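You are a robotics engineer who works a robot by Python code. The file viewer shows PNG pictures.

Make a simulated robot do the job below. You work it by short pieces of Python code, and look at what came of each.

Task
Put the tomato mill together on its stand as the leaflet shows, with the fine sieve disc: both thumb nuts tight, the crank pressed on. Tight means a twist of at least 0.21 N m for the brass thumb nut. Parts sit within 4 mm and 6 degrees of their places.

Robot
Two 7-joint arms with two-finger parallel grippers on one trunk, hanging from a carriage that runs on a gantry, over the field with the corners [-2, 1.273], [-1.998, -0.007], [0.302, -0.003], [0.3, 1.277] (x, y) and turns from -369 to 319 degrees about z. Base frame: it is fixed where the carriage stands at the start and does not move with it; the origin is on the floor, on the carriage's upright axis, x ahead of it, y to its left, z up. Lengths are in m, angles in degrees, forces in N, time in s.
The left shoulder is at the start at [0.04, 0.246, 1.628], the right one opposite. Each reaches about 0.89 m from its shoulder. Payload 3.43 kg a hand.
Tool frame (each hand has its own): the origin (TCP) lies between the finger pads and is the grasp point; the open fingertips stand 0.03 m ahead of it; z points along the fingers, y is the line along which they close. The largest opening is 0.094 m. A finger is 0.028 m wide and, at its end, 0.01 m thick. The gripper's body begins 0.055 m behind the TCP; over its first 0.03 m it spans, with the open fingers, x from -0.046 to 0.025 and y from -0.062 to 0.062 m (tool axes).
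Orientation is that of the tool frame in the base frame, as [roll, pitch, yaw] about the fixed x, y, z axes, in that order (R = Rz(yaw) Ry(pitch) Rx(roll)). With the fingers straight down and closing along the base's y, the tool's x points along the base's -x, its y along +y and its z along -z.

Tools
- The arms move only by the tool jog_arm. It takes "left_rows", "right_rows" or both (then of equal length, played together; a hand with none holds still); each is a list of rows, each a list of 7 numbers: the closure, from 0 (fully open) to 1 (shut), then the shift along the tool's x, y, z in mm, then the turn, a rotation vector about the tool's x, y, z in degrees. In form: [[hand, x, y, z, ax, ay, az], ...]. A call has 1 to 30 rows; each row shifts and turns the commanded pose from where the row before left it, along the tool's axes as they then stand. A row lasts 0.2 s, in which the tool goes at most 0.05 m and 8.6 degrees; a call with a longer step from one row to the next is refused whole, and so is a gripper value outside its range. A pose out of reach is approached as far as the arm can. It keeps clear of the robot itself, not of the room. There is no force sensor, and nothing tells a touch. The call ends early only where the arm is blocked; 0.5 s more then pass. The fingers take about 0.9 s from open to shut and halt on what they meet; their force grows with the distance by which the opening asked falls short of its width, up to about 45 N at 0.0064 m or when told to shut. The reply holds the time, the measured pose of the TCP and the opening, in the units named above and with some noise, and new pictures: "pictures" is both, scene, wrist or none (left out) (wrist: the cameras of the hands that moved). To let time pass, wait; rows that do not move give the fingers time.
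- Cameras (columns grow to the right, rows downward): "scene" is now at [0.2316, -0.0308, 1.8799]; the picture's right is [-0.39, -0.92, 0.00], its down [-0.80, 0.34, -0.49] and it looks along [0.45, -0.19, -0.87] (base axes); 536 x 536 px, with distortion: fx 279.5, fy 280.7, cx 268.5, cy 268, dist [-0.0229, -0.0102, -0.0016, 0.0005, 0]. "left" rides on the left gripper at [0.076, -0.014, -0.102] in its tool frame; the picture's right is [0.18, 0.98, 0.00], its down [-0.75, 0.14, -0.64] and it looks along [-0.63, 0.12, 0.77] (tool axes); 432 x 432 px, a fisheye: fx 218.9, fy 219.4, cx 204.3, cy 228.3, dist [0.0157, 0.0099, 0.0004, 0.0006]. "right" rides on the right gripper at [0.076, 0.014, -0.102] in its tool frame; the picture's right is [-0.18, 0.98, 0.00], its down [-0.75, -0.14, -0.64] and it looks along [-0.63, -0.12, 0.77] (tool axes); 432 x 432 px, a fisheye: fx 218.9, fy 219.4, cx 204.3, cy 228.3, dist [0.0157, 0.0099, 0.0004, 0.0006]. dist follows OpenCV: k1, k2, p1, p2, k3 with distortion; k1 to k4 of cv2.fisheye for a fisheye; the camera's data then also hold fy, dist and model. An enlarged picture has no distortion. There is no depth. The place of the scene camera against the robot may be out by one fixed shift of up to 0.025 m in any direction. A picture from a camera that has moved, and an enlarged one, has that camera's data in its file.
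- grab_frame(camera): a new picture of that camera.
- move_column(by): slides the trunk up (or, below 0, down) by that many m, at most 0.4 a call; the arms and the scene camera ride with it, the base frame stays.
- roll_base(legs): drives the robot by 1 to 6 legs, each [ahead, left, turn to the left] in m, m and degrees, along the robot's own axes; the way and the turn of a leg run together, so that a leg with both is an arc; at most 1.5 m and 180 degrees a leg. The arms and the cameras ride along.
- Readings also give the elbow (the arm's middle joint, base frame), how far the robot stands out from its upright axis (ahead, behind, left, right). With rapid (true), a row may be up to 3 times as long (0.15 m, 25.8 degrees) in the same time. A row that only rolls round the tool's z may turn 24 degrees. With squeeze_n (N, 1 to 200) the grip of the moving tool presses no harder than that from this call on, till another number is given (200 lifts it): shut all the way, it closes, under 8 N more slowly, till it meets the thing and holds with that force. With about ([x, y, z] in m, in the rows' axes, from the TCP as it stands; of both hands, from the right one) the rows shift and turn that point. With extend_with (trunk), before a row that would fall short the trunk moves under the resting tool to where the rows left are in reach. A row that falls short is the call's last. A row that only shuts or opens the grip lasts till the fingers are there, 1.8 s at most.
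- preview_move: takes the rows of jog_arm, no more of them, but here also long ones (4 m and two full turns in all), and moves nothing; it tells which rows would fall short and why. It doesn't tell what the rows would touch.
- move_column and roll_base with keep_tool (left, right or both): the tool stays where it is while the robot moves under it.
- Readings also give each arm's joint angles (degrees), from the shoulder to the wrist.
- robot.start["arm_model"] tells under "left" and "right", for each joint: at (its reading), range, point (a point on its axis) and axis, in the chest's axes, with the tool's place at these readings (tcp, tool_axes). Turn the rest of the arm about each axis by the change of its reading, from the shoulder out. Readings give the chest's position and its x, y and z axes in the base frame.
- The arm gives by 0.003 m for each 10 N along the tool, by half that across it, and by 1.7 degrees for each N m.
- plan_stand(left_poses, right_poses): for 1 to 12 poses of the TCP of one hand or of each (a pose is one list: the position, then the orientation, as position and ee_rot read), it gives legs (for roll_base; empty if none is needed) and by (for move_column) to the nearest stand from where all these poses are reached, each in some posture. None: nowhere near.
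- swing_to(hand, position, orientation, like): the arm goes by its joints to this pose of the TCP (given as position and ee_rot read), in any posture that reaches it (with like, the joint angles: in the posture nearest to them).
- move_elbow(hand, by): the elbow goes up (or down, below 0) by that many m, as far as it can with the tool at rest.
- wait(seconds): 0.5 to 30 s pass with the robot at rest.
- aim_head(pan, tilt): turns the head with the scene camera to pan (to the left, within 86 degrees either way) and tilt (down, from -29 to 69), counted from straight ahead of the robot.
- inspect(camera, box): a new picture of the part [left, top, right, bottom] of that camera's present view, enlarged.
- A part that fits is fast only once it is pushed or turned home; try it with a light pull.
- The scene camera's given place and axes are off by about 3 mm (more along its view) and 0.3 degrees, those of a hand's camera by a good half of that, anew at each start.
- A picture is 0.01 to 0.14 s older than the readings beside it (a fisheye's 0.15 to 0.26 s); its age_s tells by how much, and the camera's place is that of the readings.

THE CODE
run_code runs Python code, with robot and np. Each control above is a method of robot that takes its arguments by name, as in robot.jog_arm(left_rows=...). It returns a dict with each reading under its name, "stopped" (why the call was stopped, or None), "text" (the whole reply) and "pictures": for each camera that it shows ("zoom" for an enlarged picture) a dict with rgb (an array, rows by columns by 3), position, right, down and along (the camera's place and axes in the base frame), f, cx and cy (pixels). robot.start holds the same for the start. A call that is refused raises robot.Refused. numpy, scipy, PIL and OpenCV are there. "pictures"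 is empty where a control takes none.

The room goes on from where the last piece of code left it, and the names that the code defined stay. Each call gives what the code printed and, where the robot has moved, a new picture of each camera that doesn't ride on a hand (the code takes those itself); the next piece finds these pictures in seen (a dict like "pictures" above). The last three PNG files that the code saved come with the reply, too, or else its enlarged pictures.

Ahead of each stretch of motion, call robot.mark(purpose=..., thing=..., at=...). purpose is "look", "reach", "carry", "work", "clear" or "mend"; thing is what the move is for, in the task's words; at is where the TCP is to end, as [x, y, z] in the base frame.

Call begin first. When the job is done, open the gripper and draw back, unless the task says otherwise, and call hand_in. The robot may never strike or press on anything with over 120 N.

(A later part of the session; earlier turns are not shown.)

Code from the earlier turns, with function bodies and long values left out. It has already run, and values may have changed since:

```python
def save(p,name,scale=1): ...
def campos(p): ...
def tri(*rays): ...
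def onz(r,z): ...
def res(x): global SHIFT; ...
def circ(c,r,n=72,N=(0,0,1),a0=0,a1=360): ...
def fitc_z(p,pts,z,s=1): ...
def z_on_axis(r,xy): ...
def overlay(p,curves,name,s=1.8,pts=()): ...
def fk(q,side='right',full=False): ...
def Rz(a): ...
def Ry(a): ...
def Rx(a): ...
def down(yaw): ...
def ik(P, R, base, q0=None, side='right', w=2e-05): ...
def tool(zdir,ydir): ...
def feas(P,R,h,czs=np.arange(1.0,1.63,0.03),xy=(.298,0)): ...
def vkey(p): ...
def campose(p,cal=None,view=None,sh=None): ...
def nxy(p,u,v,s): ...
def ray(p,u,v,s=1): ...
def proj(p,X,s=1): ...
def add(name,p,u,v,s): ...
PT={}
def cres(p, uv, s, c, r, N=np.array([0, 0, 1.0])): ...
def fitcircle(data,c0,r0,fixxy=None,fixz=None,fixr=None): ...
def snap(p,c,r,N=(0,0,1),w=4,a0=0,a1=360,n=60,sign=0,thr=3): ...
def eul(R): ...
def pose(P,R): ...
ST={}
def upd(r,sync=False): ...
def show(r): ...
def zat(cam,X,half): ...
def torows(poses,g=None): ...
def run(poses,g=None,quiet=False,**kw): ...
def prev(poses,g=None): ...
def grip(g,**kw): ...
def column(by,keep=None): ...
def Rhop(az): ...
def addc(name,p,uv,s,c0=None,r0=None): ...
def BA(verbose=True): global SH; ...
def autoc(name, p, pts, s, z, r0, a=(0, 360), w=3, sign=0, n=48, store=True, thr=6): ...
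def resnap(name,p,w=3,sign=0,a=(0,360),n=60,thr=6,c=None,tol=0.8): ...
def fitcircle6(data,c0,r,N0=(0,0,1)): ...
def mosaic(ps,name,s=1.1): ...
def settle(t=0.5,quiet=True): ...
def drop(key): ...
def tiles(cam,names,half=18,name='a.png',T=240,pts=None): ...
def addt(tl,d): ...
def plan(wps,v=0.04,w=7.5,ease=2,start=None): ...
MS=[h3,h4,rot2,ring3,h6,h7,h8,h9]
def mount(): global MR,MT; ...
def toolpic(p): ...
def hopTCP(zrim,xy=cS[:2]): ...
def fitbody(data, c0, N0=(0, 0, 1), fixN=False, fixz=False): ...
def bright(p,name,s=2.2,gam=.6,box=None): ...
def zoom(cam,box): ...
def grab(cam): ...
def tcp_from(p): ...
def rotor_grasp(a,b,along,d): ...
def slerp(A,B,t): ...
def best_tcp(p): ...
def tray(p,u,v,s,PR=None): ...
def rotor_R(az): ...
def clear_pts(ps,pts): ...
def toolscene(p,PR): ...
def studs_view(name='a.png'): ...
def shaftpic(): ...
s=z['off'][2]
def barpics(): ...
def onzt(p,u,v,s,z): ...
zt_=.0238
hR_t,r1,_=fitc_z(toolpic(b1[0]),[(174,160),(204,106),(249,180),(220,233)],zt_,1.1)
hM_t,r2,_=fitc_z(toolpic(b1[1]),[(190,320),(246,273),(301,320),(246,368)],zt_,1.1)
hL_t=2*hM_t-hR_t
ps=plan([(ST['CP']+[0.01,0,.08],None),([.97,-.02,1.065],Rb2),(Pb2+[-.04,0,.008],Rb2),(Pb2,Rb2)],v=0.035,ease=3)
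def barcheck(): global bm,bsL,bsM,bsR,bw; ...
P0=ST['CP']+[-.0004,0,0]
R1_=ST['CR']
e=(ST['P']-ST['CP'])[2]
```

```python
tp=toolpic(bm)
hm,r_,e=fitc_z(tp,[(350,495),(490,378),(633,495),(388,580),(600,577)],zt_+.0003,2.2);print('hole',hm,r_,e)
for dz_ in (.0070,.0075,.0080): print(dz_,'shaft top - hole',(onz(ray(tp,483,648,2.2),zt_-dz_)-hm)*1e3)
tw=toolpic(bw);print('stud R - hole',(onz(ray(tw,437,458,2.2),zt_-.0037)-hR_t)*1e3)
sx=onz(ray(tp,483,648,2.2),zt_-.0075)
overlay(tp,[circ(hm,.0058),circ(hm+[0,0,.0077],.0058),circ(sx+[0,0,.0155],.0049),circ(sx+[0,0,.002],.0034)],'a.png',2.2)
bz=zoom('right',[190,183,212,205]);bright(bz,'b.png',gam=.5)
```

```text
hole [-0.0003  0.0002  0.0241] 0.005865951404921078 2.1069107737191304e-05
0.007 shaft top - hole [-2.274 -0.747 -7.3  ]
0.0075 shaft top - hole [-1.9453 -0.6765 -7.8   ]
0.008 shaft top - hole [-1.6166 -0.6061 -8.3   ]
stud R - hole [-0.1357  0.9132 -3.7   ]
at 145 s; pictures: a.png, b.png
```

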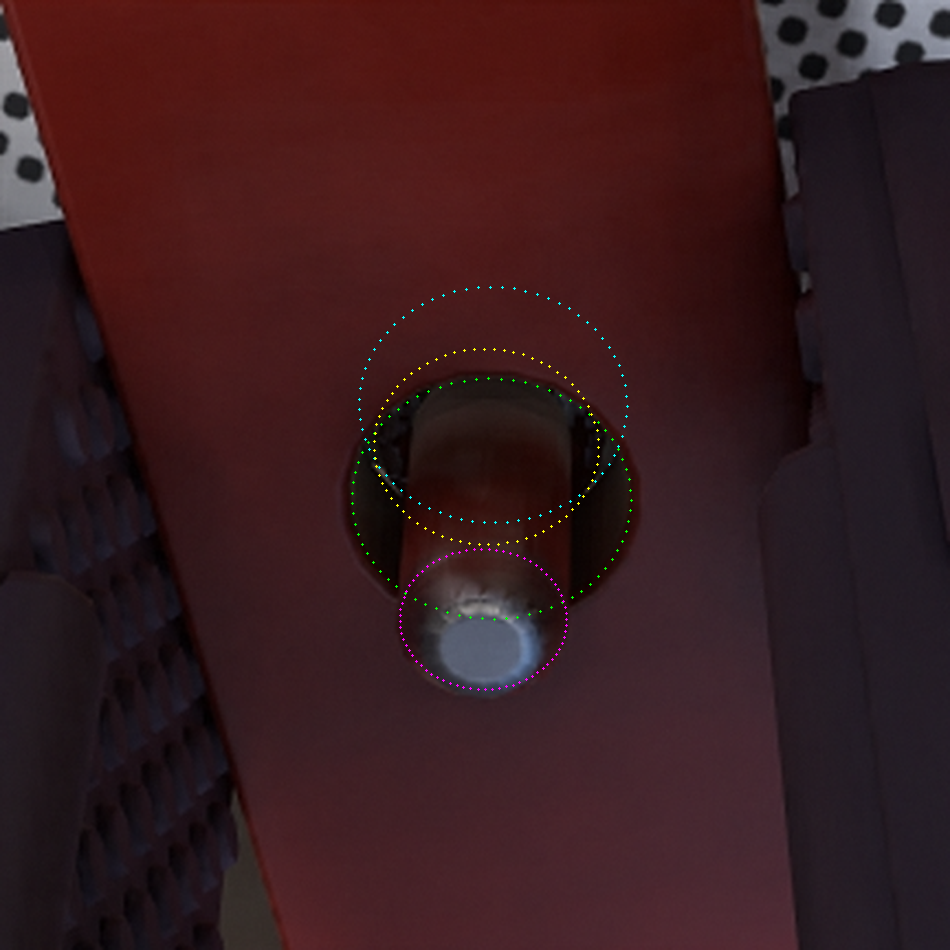

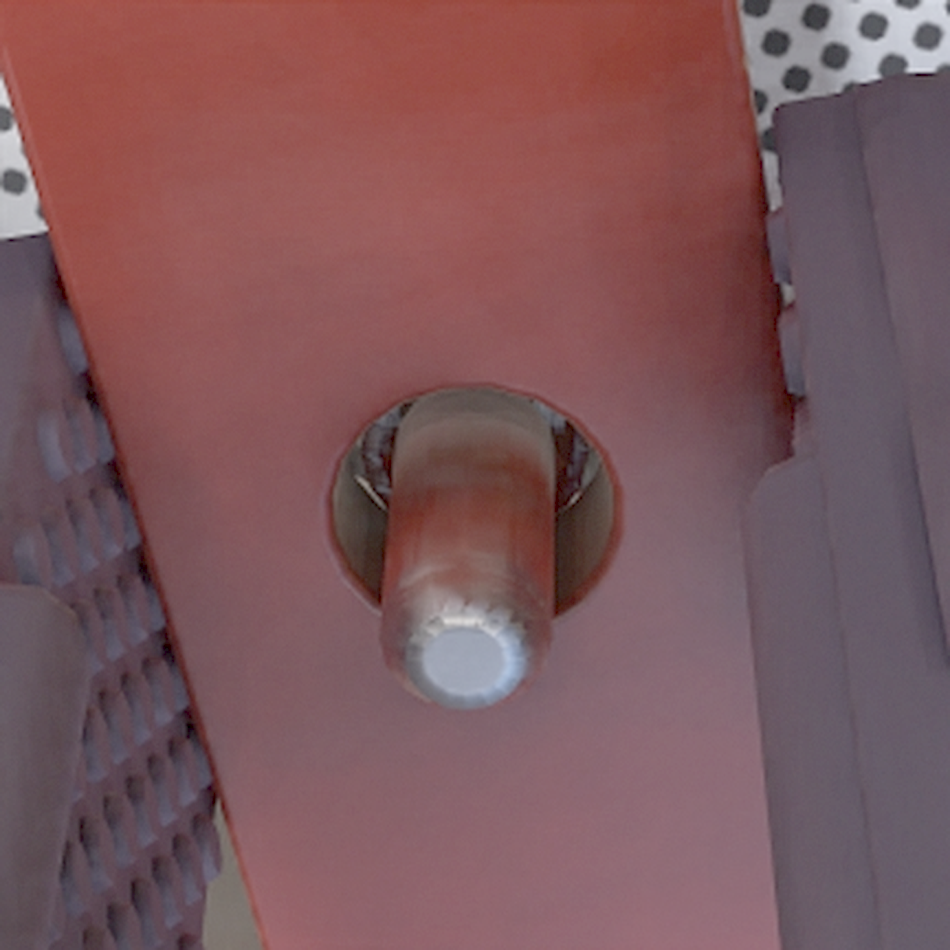

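```python
print({k:(np.round(v,4) if isinstance(v,np.ndarray) else v) for k,v in ST.items()})
print({k:np.round(v,4) for k,v in PT.items()})
barcheck()
```

```text
{'r': {'stopped': None, 'text': 't: 144.6\nleft_position: [0.6168, 0.4745, 1.0333]\nleft_ee_rot: [-179.9, 0.0, -129.9]\nleft_opening: 0.094\nleft_joint angles: [29.7, -9.4, -19.8, 70.2, 10.1, -101.3, 11.9]\nleft_elbow: [0.3049, 0.2911, 1.1805]\nright_position: [1.1327, -0.0409, 1.0357]\nright_ee_rot: [-179.7, 0.2, -89.6]\nright_opening: 0.0279\nright_joint angles: [37.3, 29.3, 33.0, 45.6, -5.5, -91.5, -77.9]\nright_elbow: [0.7769, -0.0929, 1.246]\ntrunk travel left (down, up): [-0.611, 0.17]\nrobot x, y, heading: [0.2941, 0.0011, 50.0]\nstands out: [0.615, 0.094, 0.312, 0.728]\nchest position: [0.2949, 0.001, 1.4579]\nchest axes: [[0.6424, 0.7664, 0.0003], [-0.7664, 0.6424, -0.0003], [-0.0004, 0.0, 1.0]]\nhead pan, tilt: [-73.9, 48.0]', 't': 144.6, 'left_position': [0.6168, 0.4745, 1.0333], 'left_ee_rot': [-179.9, 0.0, -129.9], 'left_opening': 0.094, 'left_joint angles': [29.7, -9.4, -19.8, 70.2, 10.1, -101.3, 11.9], 'left_elbow': [0.3049, 0.2911, 1.1805], 'right_position': [1.1327, -0.0409, 1.0357], 'right_ee_rot': [-179.7, 0.2, -89.6], 'right_opening': 0.0279, 'right_joint angles': [37.3, 29.3, 33.0, 45.6, -5.5, -91.5, -77.9], 'right_elbow': [0.7769, -0.0929, 1.246], 'trunk travel left (down, up)': [-0.611, 0.17], 'robot x, y, heading': [0.2941, 0.0011, 50.0], 'stands out': [0.615, 0.094, 0.312, 0.728], 'chest position': [0.2949, 0.001, 1.4579], 'chest axes': [[0.6424, 0.7664, 0.0003], [-0.7664, 0.6424, -0.0003], [-0.0004, 0.0, 1.0]], 'head pan, tilt': [-73.9, 48.0], 'pictures': {}}, 'P': array([ 1.1327, -0.0409,  1.0357]), 'R': array([[ 0.007 , -1.    ,  0.0052],
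       [-1.    , -0.007 ,  0.0035],
       [-0.0035, -0.0052, -1.    ]]), 'h': 50.03010672932197, 'chest': array([0.2949, 0.001 , 1.4579]), 'q': array([ 37.3,  29.3,  33. ,  45.6,  -5.5, -91.5, -77.9]), 'CP': array([ 1.1324, -0.0415,  1.0314]), 'CR': array([[ 0.0031, -1.    ,  0.    ],
       [-1.    , -0.0031, -0.    ],
       [ 0.    ,  0.    , -1.    ]]), 'g': 1.0}
{'barM': array([0.8588, 0.0261, 0.8081]), 'barL': array([0.8601, 0.138 , 0.8075]), 'barR': array([ 0.8577, -0.0858,  0.808 ]), 'crankH': array([ 0.9973, -0.0536,  0.818 ]), 'crankK': array([ 0.9273, -0.0557,  0.8463]), 'sleeve': array([ 0.8784, -0.1857,  0.8585]), 'nutA': array([ 0.9561, -0.1294,  0.8139]), 'nutB': array([ 1.0192, -0.2037,  0.8143]), 'pin': array([ 0.9381, -0.5164,  0.8166]), 'socket': array([ 0.9109, -0.5805,  0.8331]), 'boss': array([ 1.1525, -0.2836,  0.8232]), 'boltL': array([1.133 , 0.1015, 0.8061]), 'boltR': array([ 1.1331, -0.1824,  0.8071]), 'studL': array([1.1319, 0.0711, 1.0163]), 'studR': array([ 1.1332, -0.1528,  1.0159]), 'X1': array([0.9551, 0.1389, 0.7991]), 'b1': array([0.932 , 0.3733, 0.8316]), 'rtop': array([ 0.93  , -0.6319,  0.8238]), 'rstep': array([ 0.9314, -0.6164,  0.8226]), 'E1': array([ 0.957 , -0.6586,  0.7993]), 'E2': array([ 1.0878, -0.6577,  0.8007]), 'cboss': array([ 1.1636, -0.4698,  0.824 ]), 'boss2': array([ 1.1312, -0.0392,  0.92  ]), 'shaft': array([ 1.1323, -0.0405,  1.0196])}
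holes cam [1.1324 0.071  1.0128] [ 1.1332 -0.0409  1.0126] [ 1.1339 -0.1528  1.0124]
holes rd  [1.1319 0.0712 1.0123] [ 1.1326 -0.0407  1.0119] [ 1.1333 -0.1525  1.0115]
targets   [1.1319 0.0711 1.0163] [ 1.1323 -0.0405  1.0196] [ 1.1332 -0.1528  1.0159]
at 145 s; pictures: a.png, b.png, c.png
```

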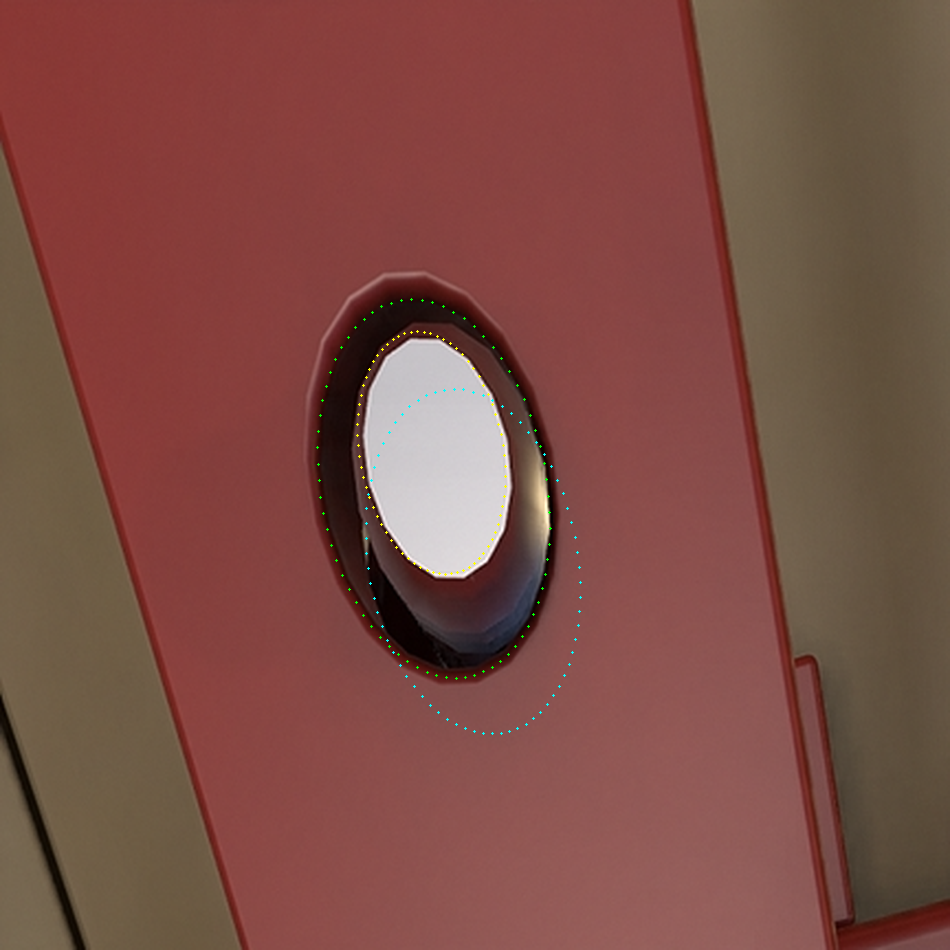

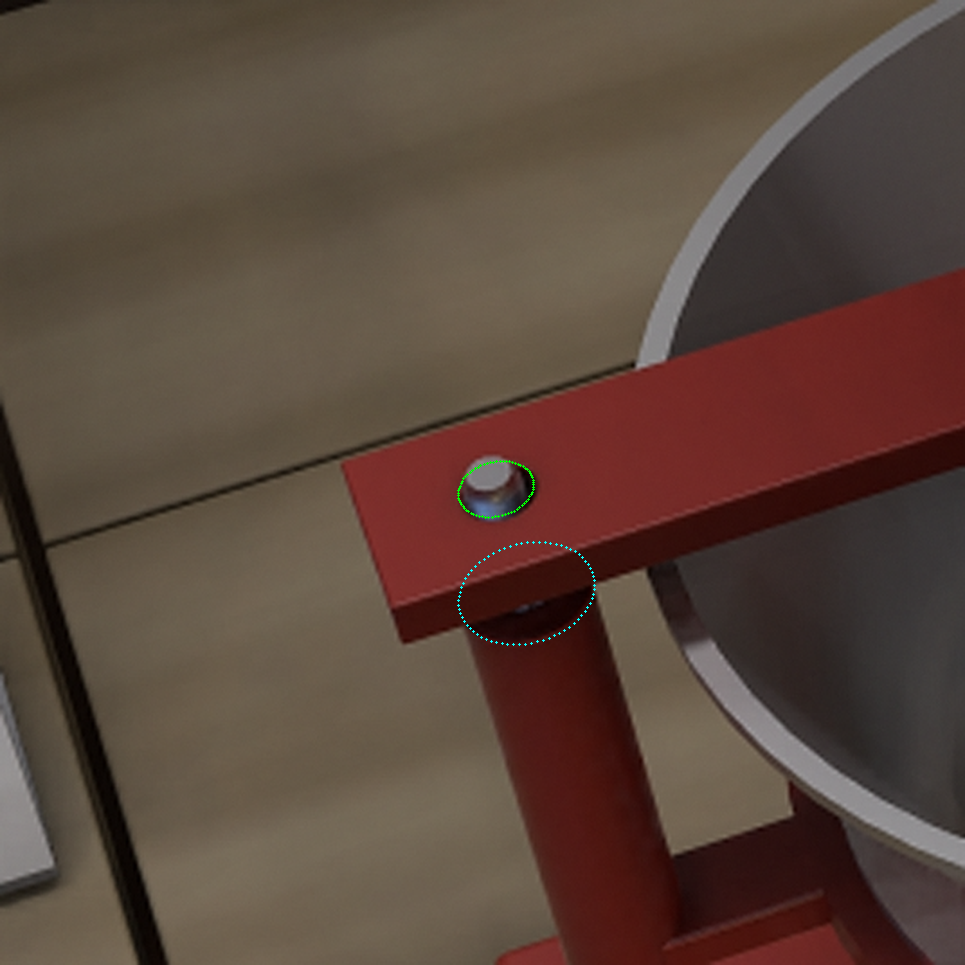

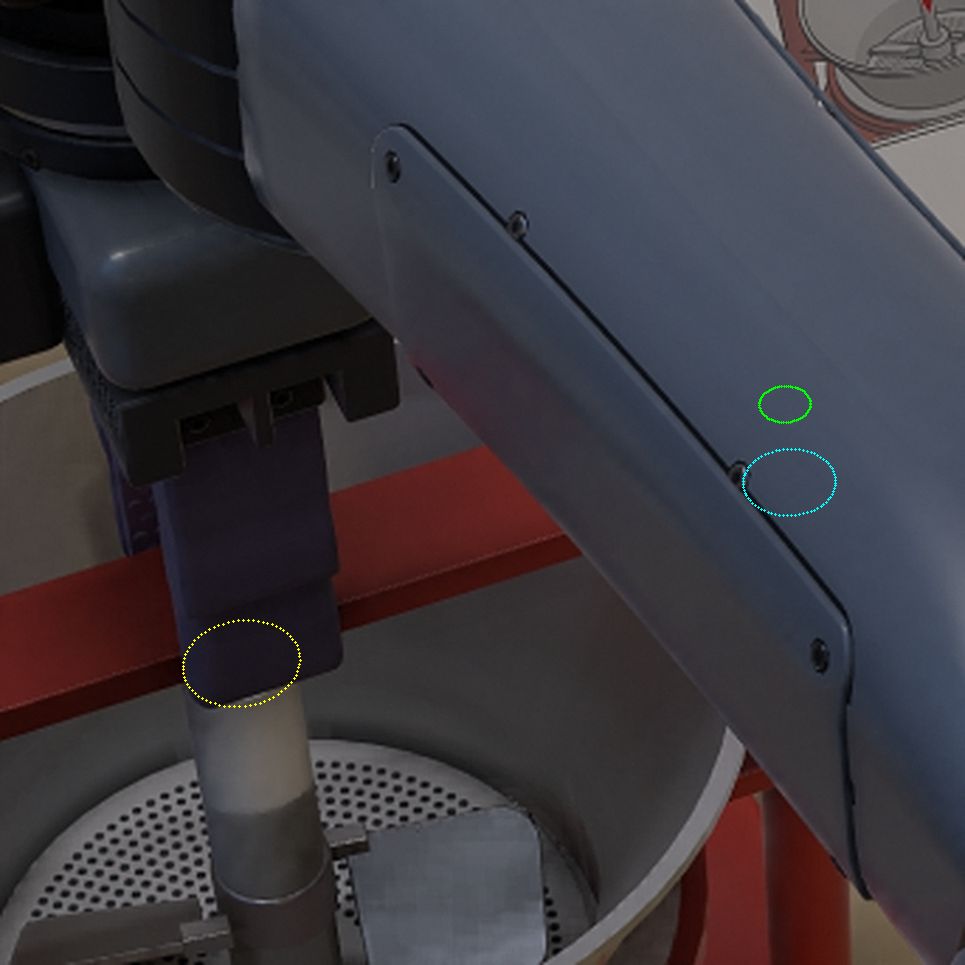

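```python
import inspect as _i
save(bm,'a.png'); 
pw=grab('right'); save(pw,'b.png',2)
print(hL_t,hM_t,hR_t)
```

```text
[-0.1121  0.0001  0.0238] [-0.0002  0.0002  0.0238] [0.1117 0.0003 0.0238]
at 145 s; pictures: a.png, b.png
```

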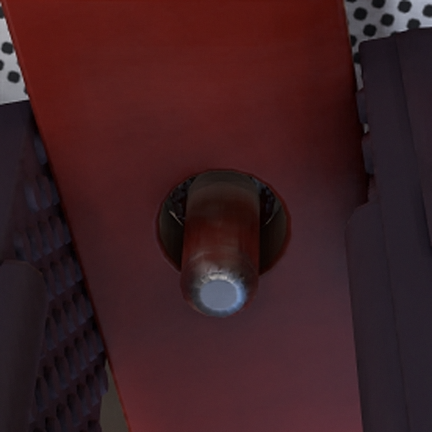

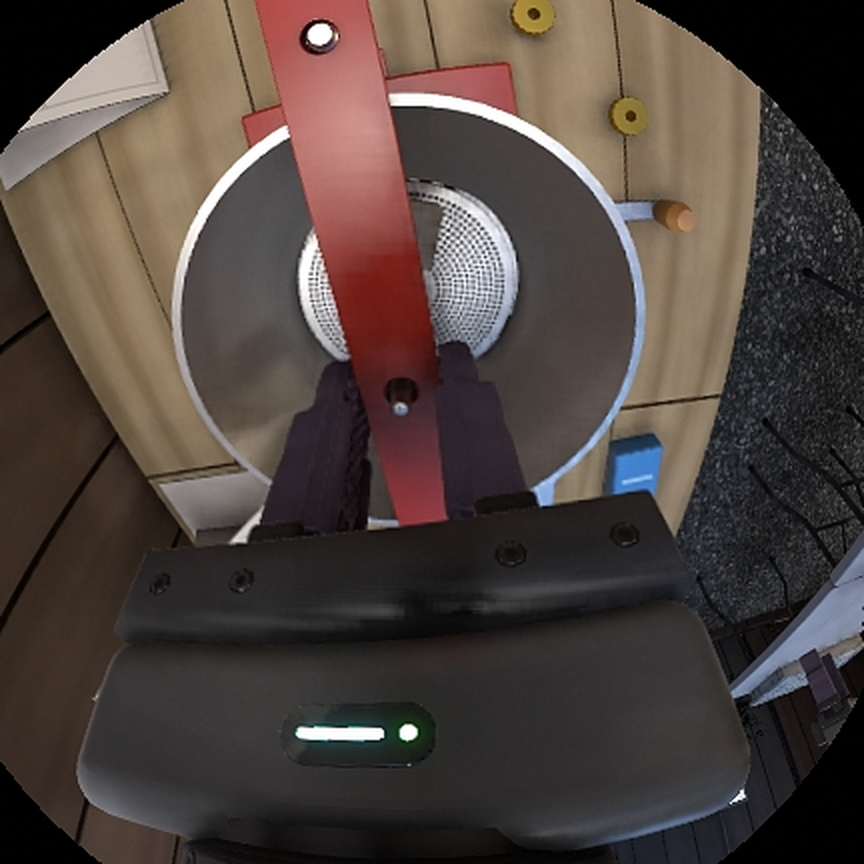

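```python
robot.mark(purpose="mend",thing="cross bar",at=[1.1327,-0.0405,1.0235])
R_=ST['CR']
ps=[(np.array([1.1325,-0.0412,1.0350]),R_),(np.array([1.1326,-0.0405,1.0368]),R_)]
r=run(ps,1.0); settle(0.5)
print(ST['P'])
barcheck(); save(bm,'c.png',2)
```

```text
t 145.3 P [ 1.1312 -0.0405  1.0374] rot [-179.8, 0.1, -89.6] open 0.0279 err mm [-1.4  0.   0.6] deg [ 0.1  -0.2   0.22] 
  q [ 37.4  29.2  32.8  46.   -5.4 -92.  -77.7] chest [0.2946 0.001  1.4578] h 50.03 stopped None
   ["right joints allow a turn about the tool's z of: [310.0, -140.0]"]
[ 1.131  -0.0406  1.0372]
holes cam [1.1316 0.0716 1.0136] [ 1.1322 -0.0403  1.0136] [ 1.1328 -0.1522  1.0135]
holes rd  [1.1302 0.0715 1.0136] [ 1.1308 -0.0404  1.0134] [ 1.1315 -0.1523  1.0132]
targets   [1.1319 0.0711 1.0163] [ 1.1323 -0.0405  1.0196] [ 1.1332 -0.1528  1.0159]
at 146 s; pictures: scene, a.png, b.png, c.png
```

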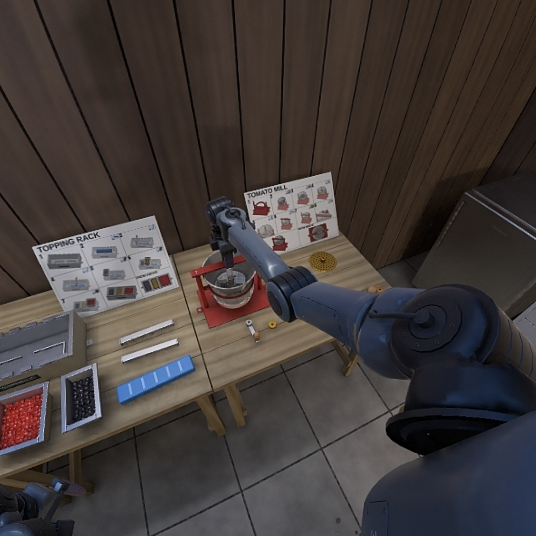

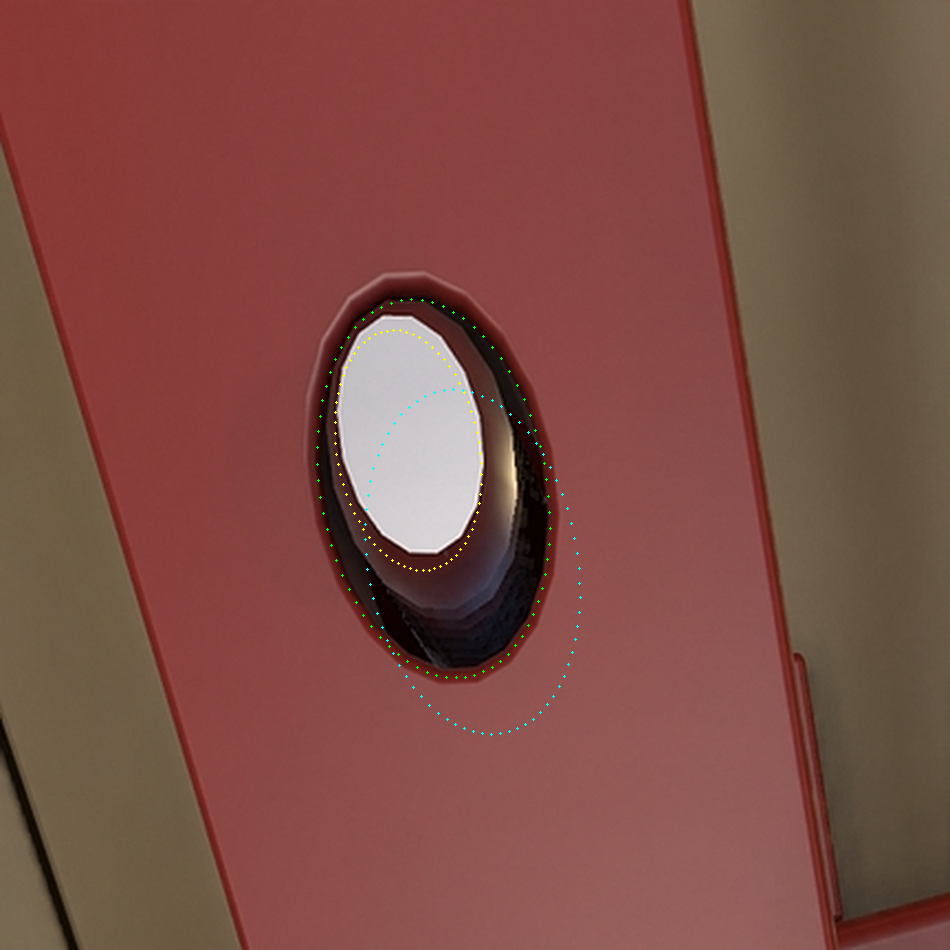

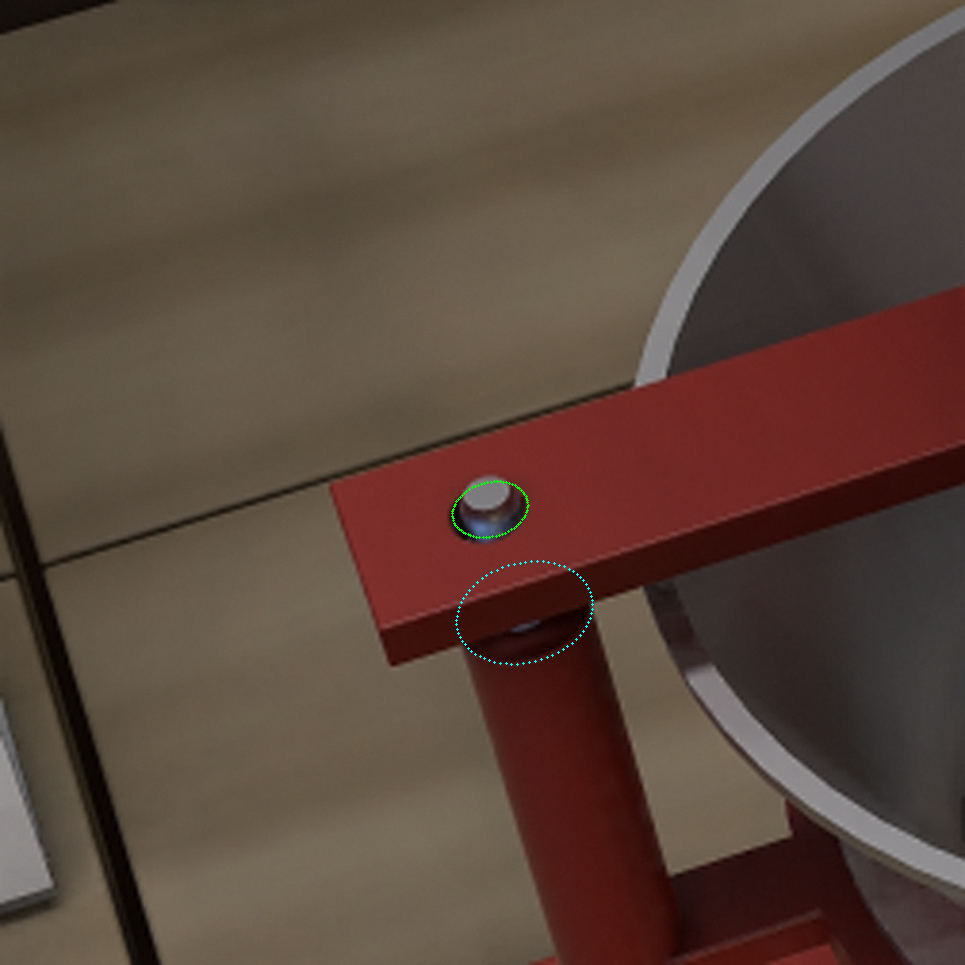

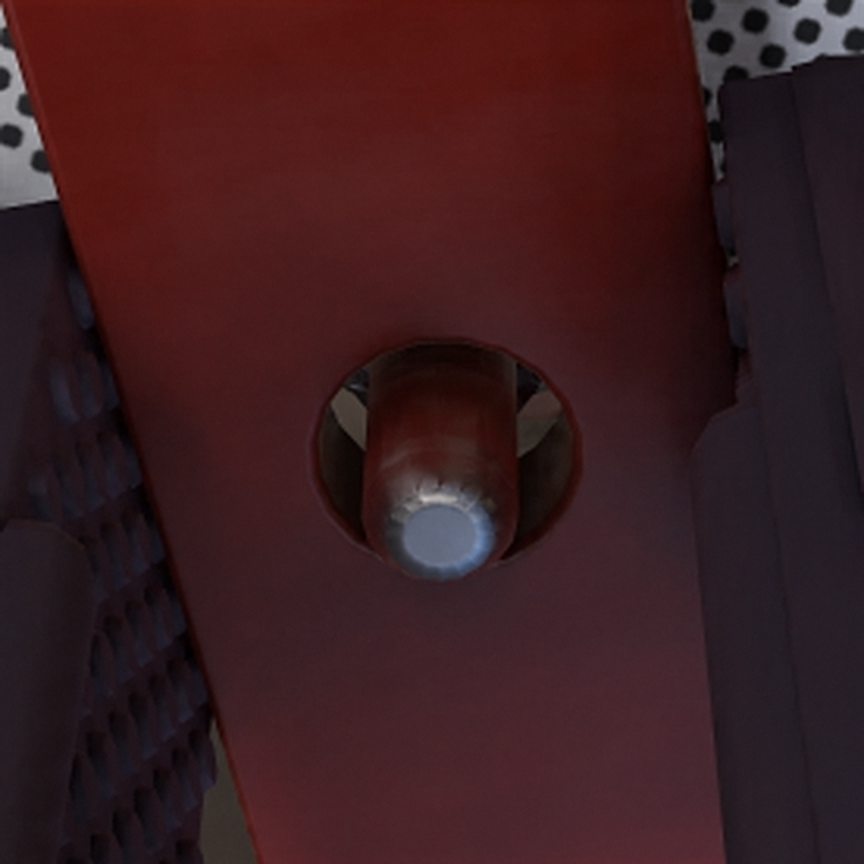

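```python
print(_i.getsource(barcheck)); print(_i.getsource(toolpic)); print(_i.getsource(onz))
tp=toolpic(bm)
print('hole',onz(tp,223,226,0.0238))
for z in [0.017,0.0178,0.0186]:
    print(z,onz(tp,220.5,268,z))
tw=toolpic(bw)
s=950/bw['rgb'].shape[1]
for z in [0.0205,0.0213,0.022]:
    print(z,onz(tw,411/s,434/s,z))
print(onz(tw,433/s,488/s,0.0238))
```

```text
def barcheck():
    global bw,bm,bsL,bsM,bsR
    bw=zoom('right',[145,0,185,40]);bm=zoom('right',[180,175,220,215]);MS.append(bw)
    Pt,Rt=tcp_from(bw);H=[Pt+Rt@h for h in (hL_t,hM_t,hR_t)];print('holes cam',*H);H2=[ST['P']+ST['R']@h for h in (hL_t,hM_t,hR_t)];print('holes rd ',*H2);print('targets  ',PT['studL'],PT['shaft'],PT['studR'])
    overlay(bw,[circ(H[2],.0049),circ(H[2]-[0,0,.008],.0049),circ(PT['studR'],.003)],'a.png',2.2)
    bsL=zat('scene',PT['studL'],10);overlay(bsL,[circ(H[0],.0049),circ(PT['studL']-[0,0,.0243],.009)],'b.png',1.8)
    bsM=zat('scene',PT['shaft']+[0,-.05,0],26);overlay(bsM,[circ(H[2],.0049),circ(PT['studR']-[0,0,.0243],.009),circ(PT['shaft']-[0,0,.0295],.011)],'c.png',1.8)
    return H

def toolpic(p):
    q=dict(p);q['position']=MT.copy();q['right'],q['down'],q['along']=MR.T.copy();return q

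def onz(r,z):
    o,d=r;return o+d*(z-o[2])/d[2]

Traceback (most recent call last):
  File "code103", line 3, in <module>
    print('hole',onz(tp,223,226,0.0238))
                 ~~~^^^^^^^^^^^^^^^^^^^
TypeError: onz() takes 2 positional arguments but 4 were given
at 146 s; pictures: none, as the robot has not moved
```

```python
tp=toolpic(bm)
print('hole',onz(ray(tp,223,226),0.0238))
for z in [0.016,0.017,0.0178,0.0186]:
    print(z,onz(ray(tp,220.5,268),z))
tw=toolpic(bw)
s=950/bw['rgb'].shape[1]
for z in [0.0205,0.0213,0.022]:
    print(z,onz(ray(tw,411/s,434/s),z))
print(onz(ray(tw,433/s,488/s),0.0238))
print(tcp_from(bm))
```

```text
hole [0.0001 0.0003 0.0238]
0.016 [0.0006 0.0002 0.016 ]
0.017 [-0.      0.0001  0.017 ]
0.0178 [-0.0005 -0.      0.0178]
0.0186 [-0.001  -0.0001  0.0186]
0.0205 [0.1124 0.0004 0.0205]
0.0213 [0.1127 0.0003 0.0213]
0.022 [0.1129 0.0002 0.022 ]
[0.1119 0.0004 0.0238]
(array([ 1.1325, -0.0405,  1.0374]), array([[ 0.0063, -1.    ,  0.0004],
       [-1.    , -0.0063,  0.0006],
       [-0.0005, -0.0004, -1.    ]]))
at 146 s; pictures: none, as the robot has not moved
```

```python
robot.mark(purpose="carry",thing="cross bar",at=[1.1326,-0.0406,1.0235])
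ps=plan([([1.1326,-0.0406,1.0315],R_)],v=0.003,ease=0)
r=run(ps,1.0); settle(0.5)
print(ST['P'])
barcheck(); save(bm,'c.png',2)
```

```text
t 146.5 P [ 1.132  -0.0396  1.0326] rot [-179.9, 0.0, -89.7] open 0.0279 err mm [-0.6  1.   1.1] deg [ 0.   -0.1   0.12] 
  q [ 37.3  29.2  32.7  45.2  -5.4 -91.1 -77.6] chest [0.2945 0.0009 1.4579] h 50.03 stopped None
   ["right joints allow a turn about the tool's z of: [310.0, -140.0]"]
[ 1.132  -0.0396  1.0327]
holes cam [1.1325 0.0721 1.0102] [ 1.133  -0.0398  1.0104] [ 1.1334 -0.1517  1.0105]
holes rd  [1.1313 0.0725 1.0089] [ 1.1318 -0.0394  1.0089] [ 1.1323 -0.1513  1.0089]
targets   [1.1319 0.0711 1.0163] [ 1.1323 -0.0405  1.0196] [ 1.1332 -0.1528  1.0159]
at 147 s; pictures: scene, a.png, b.png, c.png
```

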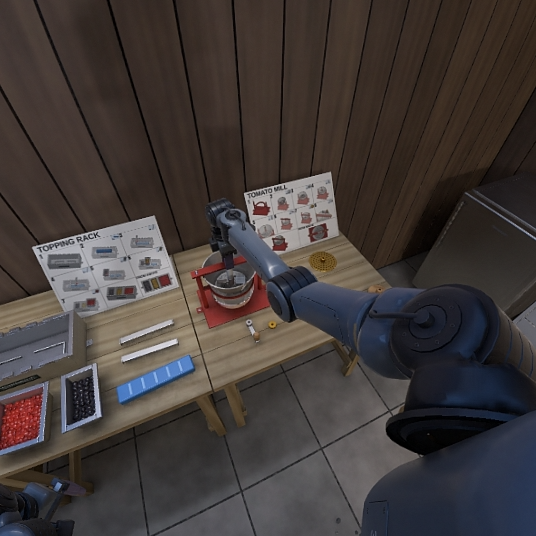

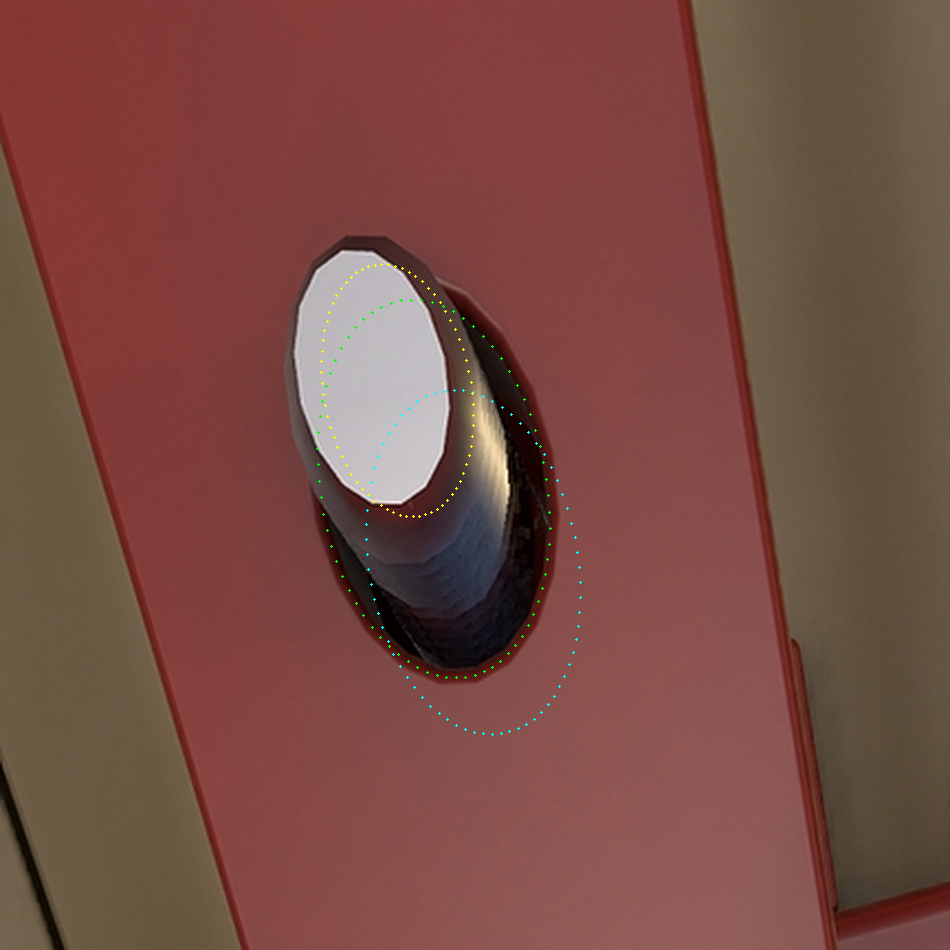

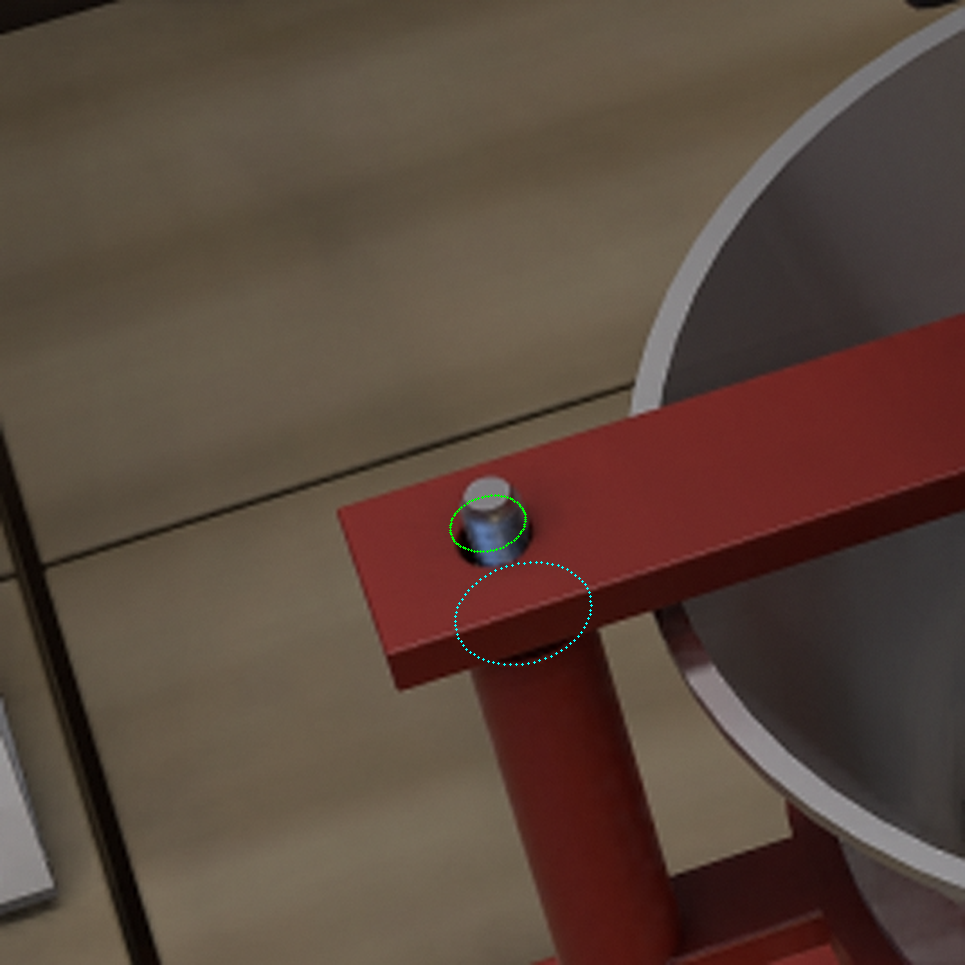

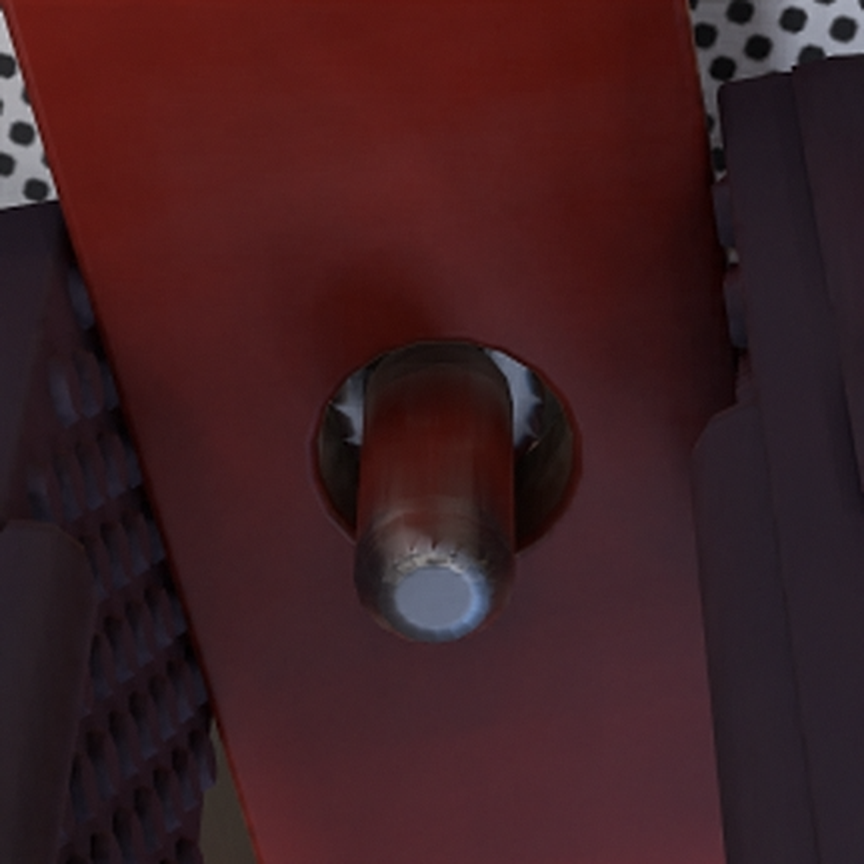

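```python
ps=plan([([1.1326,-0.0409,1.0215],R_)],v=0.004,ease=1)
r=run(ps,1.0); settle(0.5)
print(ST['P'])
barcheck(); save(bm,'c.png',2)
```

```text
t 148.0 P [ 1.1319 -0.0401  1.0242] rot [-179.9, 0.1, -89.7] open 0.0279 err mm [-0.7  0.8  2.7] deg [ 0.1  -0.1   0.12] 
  q [ 37.7  29.5  32.5  43.2  -5.5 -89.5 -77.7] chest [0.2946 0.0009 1.458 ] h 50.03 stopped None
   ["right joints allow a turn about the tool's z of: [300.0, -140.0]"]
[ 1.1323 -0.0401  1.0241]
holes cam [1.1334 0.0718 1.0013] [ 1.1339 -0.0401  1.001 ] [ 1.1345 -0.152   1.0007]
holes rd  [1.1316 0.072  1.0003] [ 1.1321 -0.0399  1.0003] [ 1.1326 -0.1518  1.0003]
targets   [1.1319 0.0711 1.0163] [ 1.1323 -0.0405  1.0196] [ 1.1332 -0.1528  1.0159]
at 149 s; pictures: scene, a.png, b.png, c.png
```

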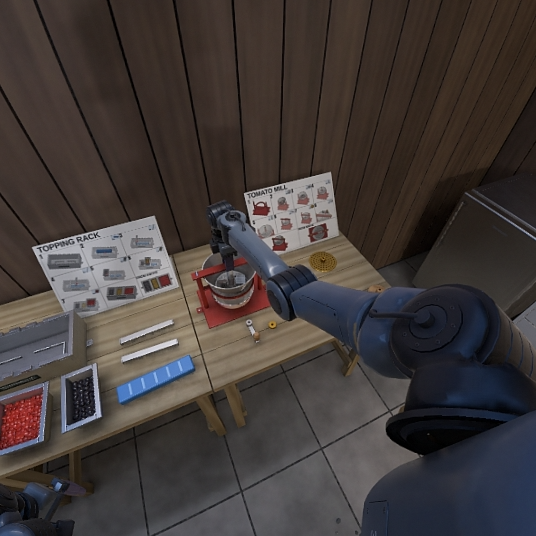

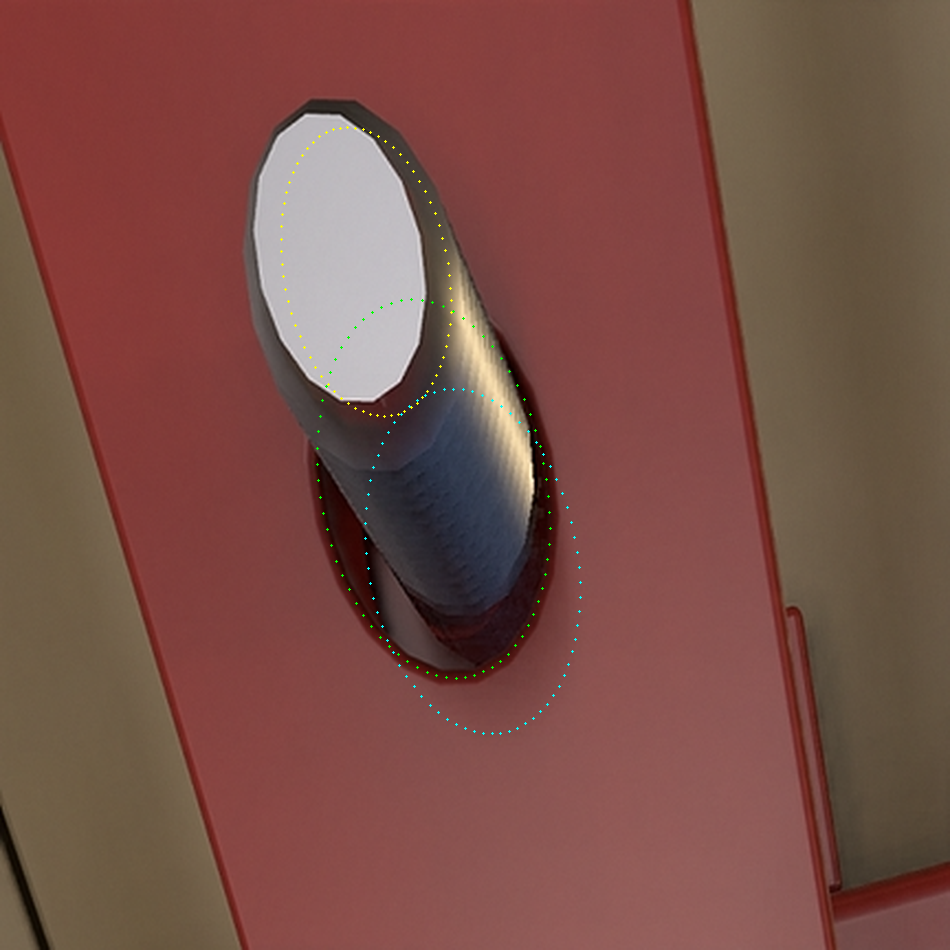

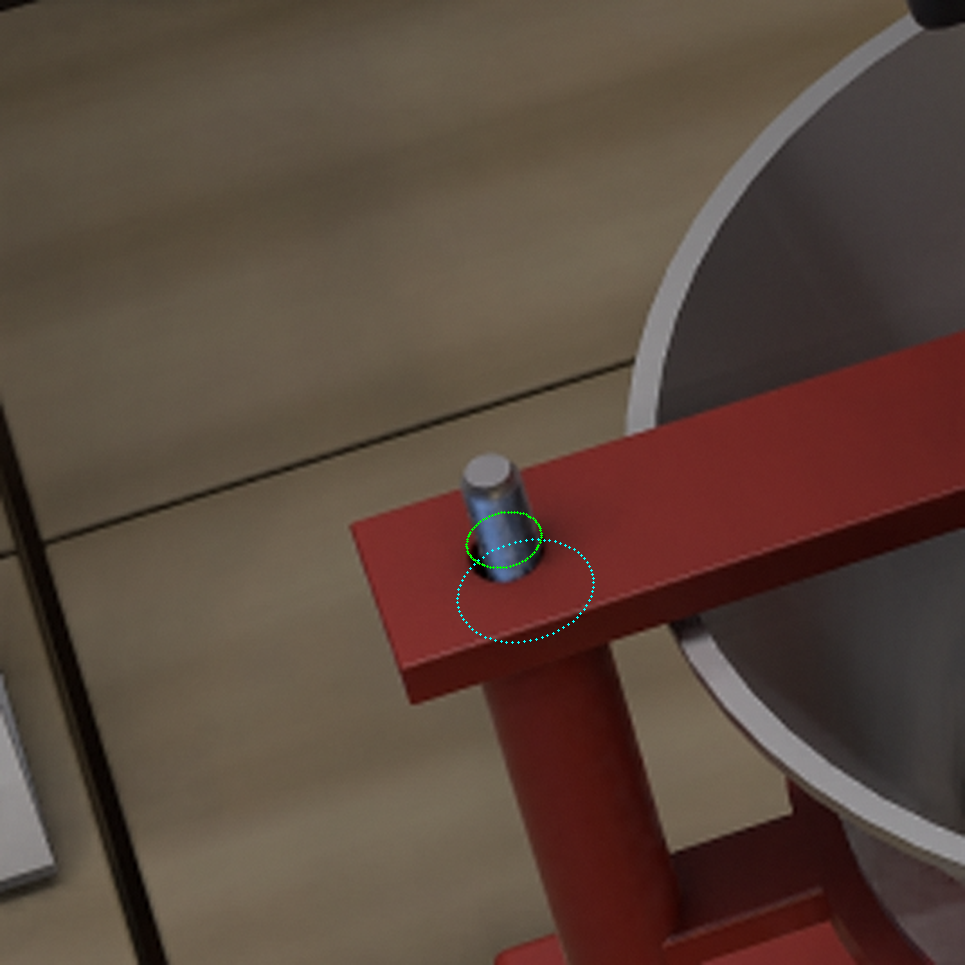

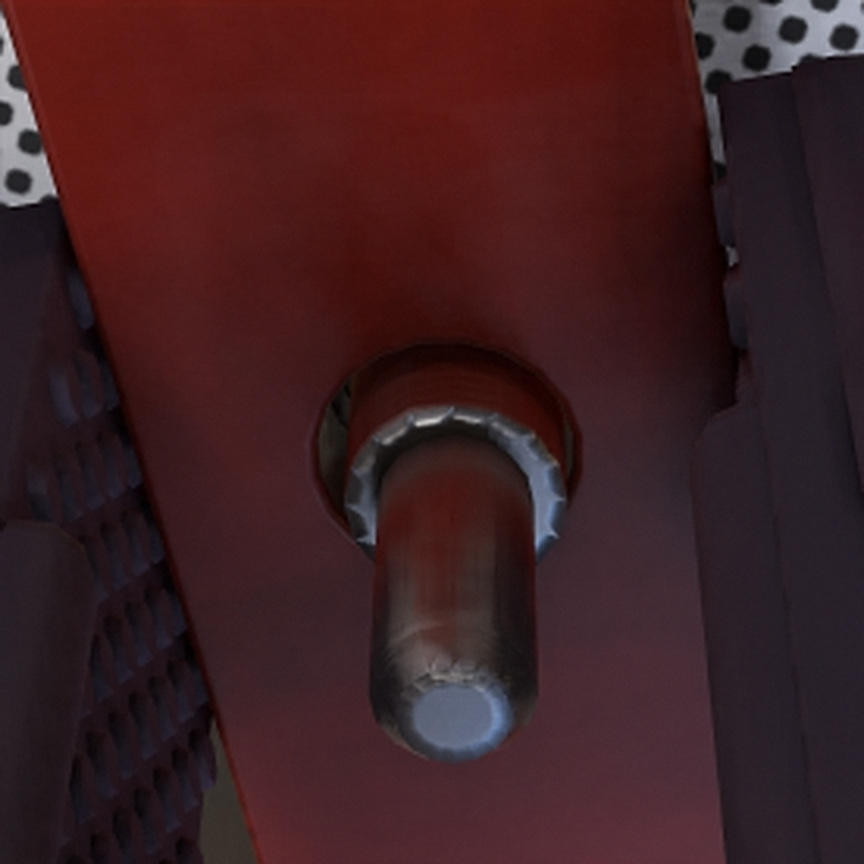

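```python
base=(ST['chest'][0],ST['chest'][1],ST['h'],ST['chest'][2])
for nm,P in [('R top',PT['studR']+[0,0,0.045]),('R low',PT['studR']+[0,0,0.017]),('L top',PT['studL']+[0,0,0.045]),('L low',PT['studL']+[0,0,0.017]),('nutB',[1.019,-.2037,.8336]),('nutA',[.956,-.129,.8336]),('crank',[.99,-.054,.834])]:
    q,e=ik(P,down(90),base,ST['q']); print(nm,q.round(1),round(e,5))
for P in [PT['studR']+[0,0,0.017],PT['studL']+[0,0,0.017]]:
    prev([(ST['CP']+[0,0,.04],R_),(P+[0,0,.03],R_),(P,R_)])
nz=zat('right',PT['nutB'],20); nz2=zat('right',PT['nutA'],20)
overlay(nz,[circ(PT['nutB'],.014),circ(PT['nutB'],.004),circ(PT['nutB']-[0,0,.014],.014)],'a.png',2)
overlay(nz2,[circ(PT['nutA'],.014),circ(PT['nutA'],.004),circ(PT['nutA']-[0,0,.014],.014)],'b.png',2)
ns=zat('scene',PT['nutA'],10);overlay(ns,[circ(PT['nutA'],.014),circ(PT['nutA'],.004),circ(PT['nutA']-[0,0,.014],.014)],'c.png',1.8)
```

```text
R top [ 31.4  34.6  44.4  50.9  -9.5 -96.4 -84.5] 0.0
R low [ 31.2  35.   43.8  46.3  -9.5 -91.8 -84.2] 0.0
L top [ 49.2  25.8  20.6  35.7  -1.3 -89.7 -71.3] 1e-05
L low [ 51.2  26.4  19.6  28.   -0.6 -83.8 -71.9] 2e-05
nutB [ 13.   25.6  52.8  42.1 -12.6 -69.9 -85. ] 1e-05
nutA [  6.4  10.7  49.1  65.   -9.5 -77.1 -80.7] 1e-05
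crank [ 14.8  14.2  38.9  54.   -4.9 -74.4 -76.3] 1e-05
3 rows: every row is in reach
3 rows: every row is in reach
at 149 s; pictures: scene, a.png, b.png, c.png
```

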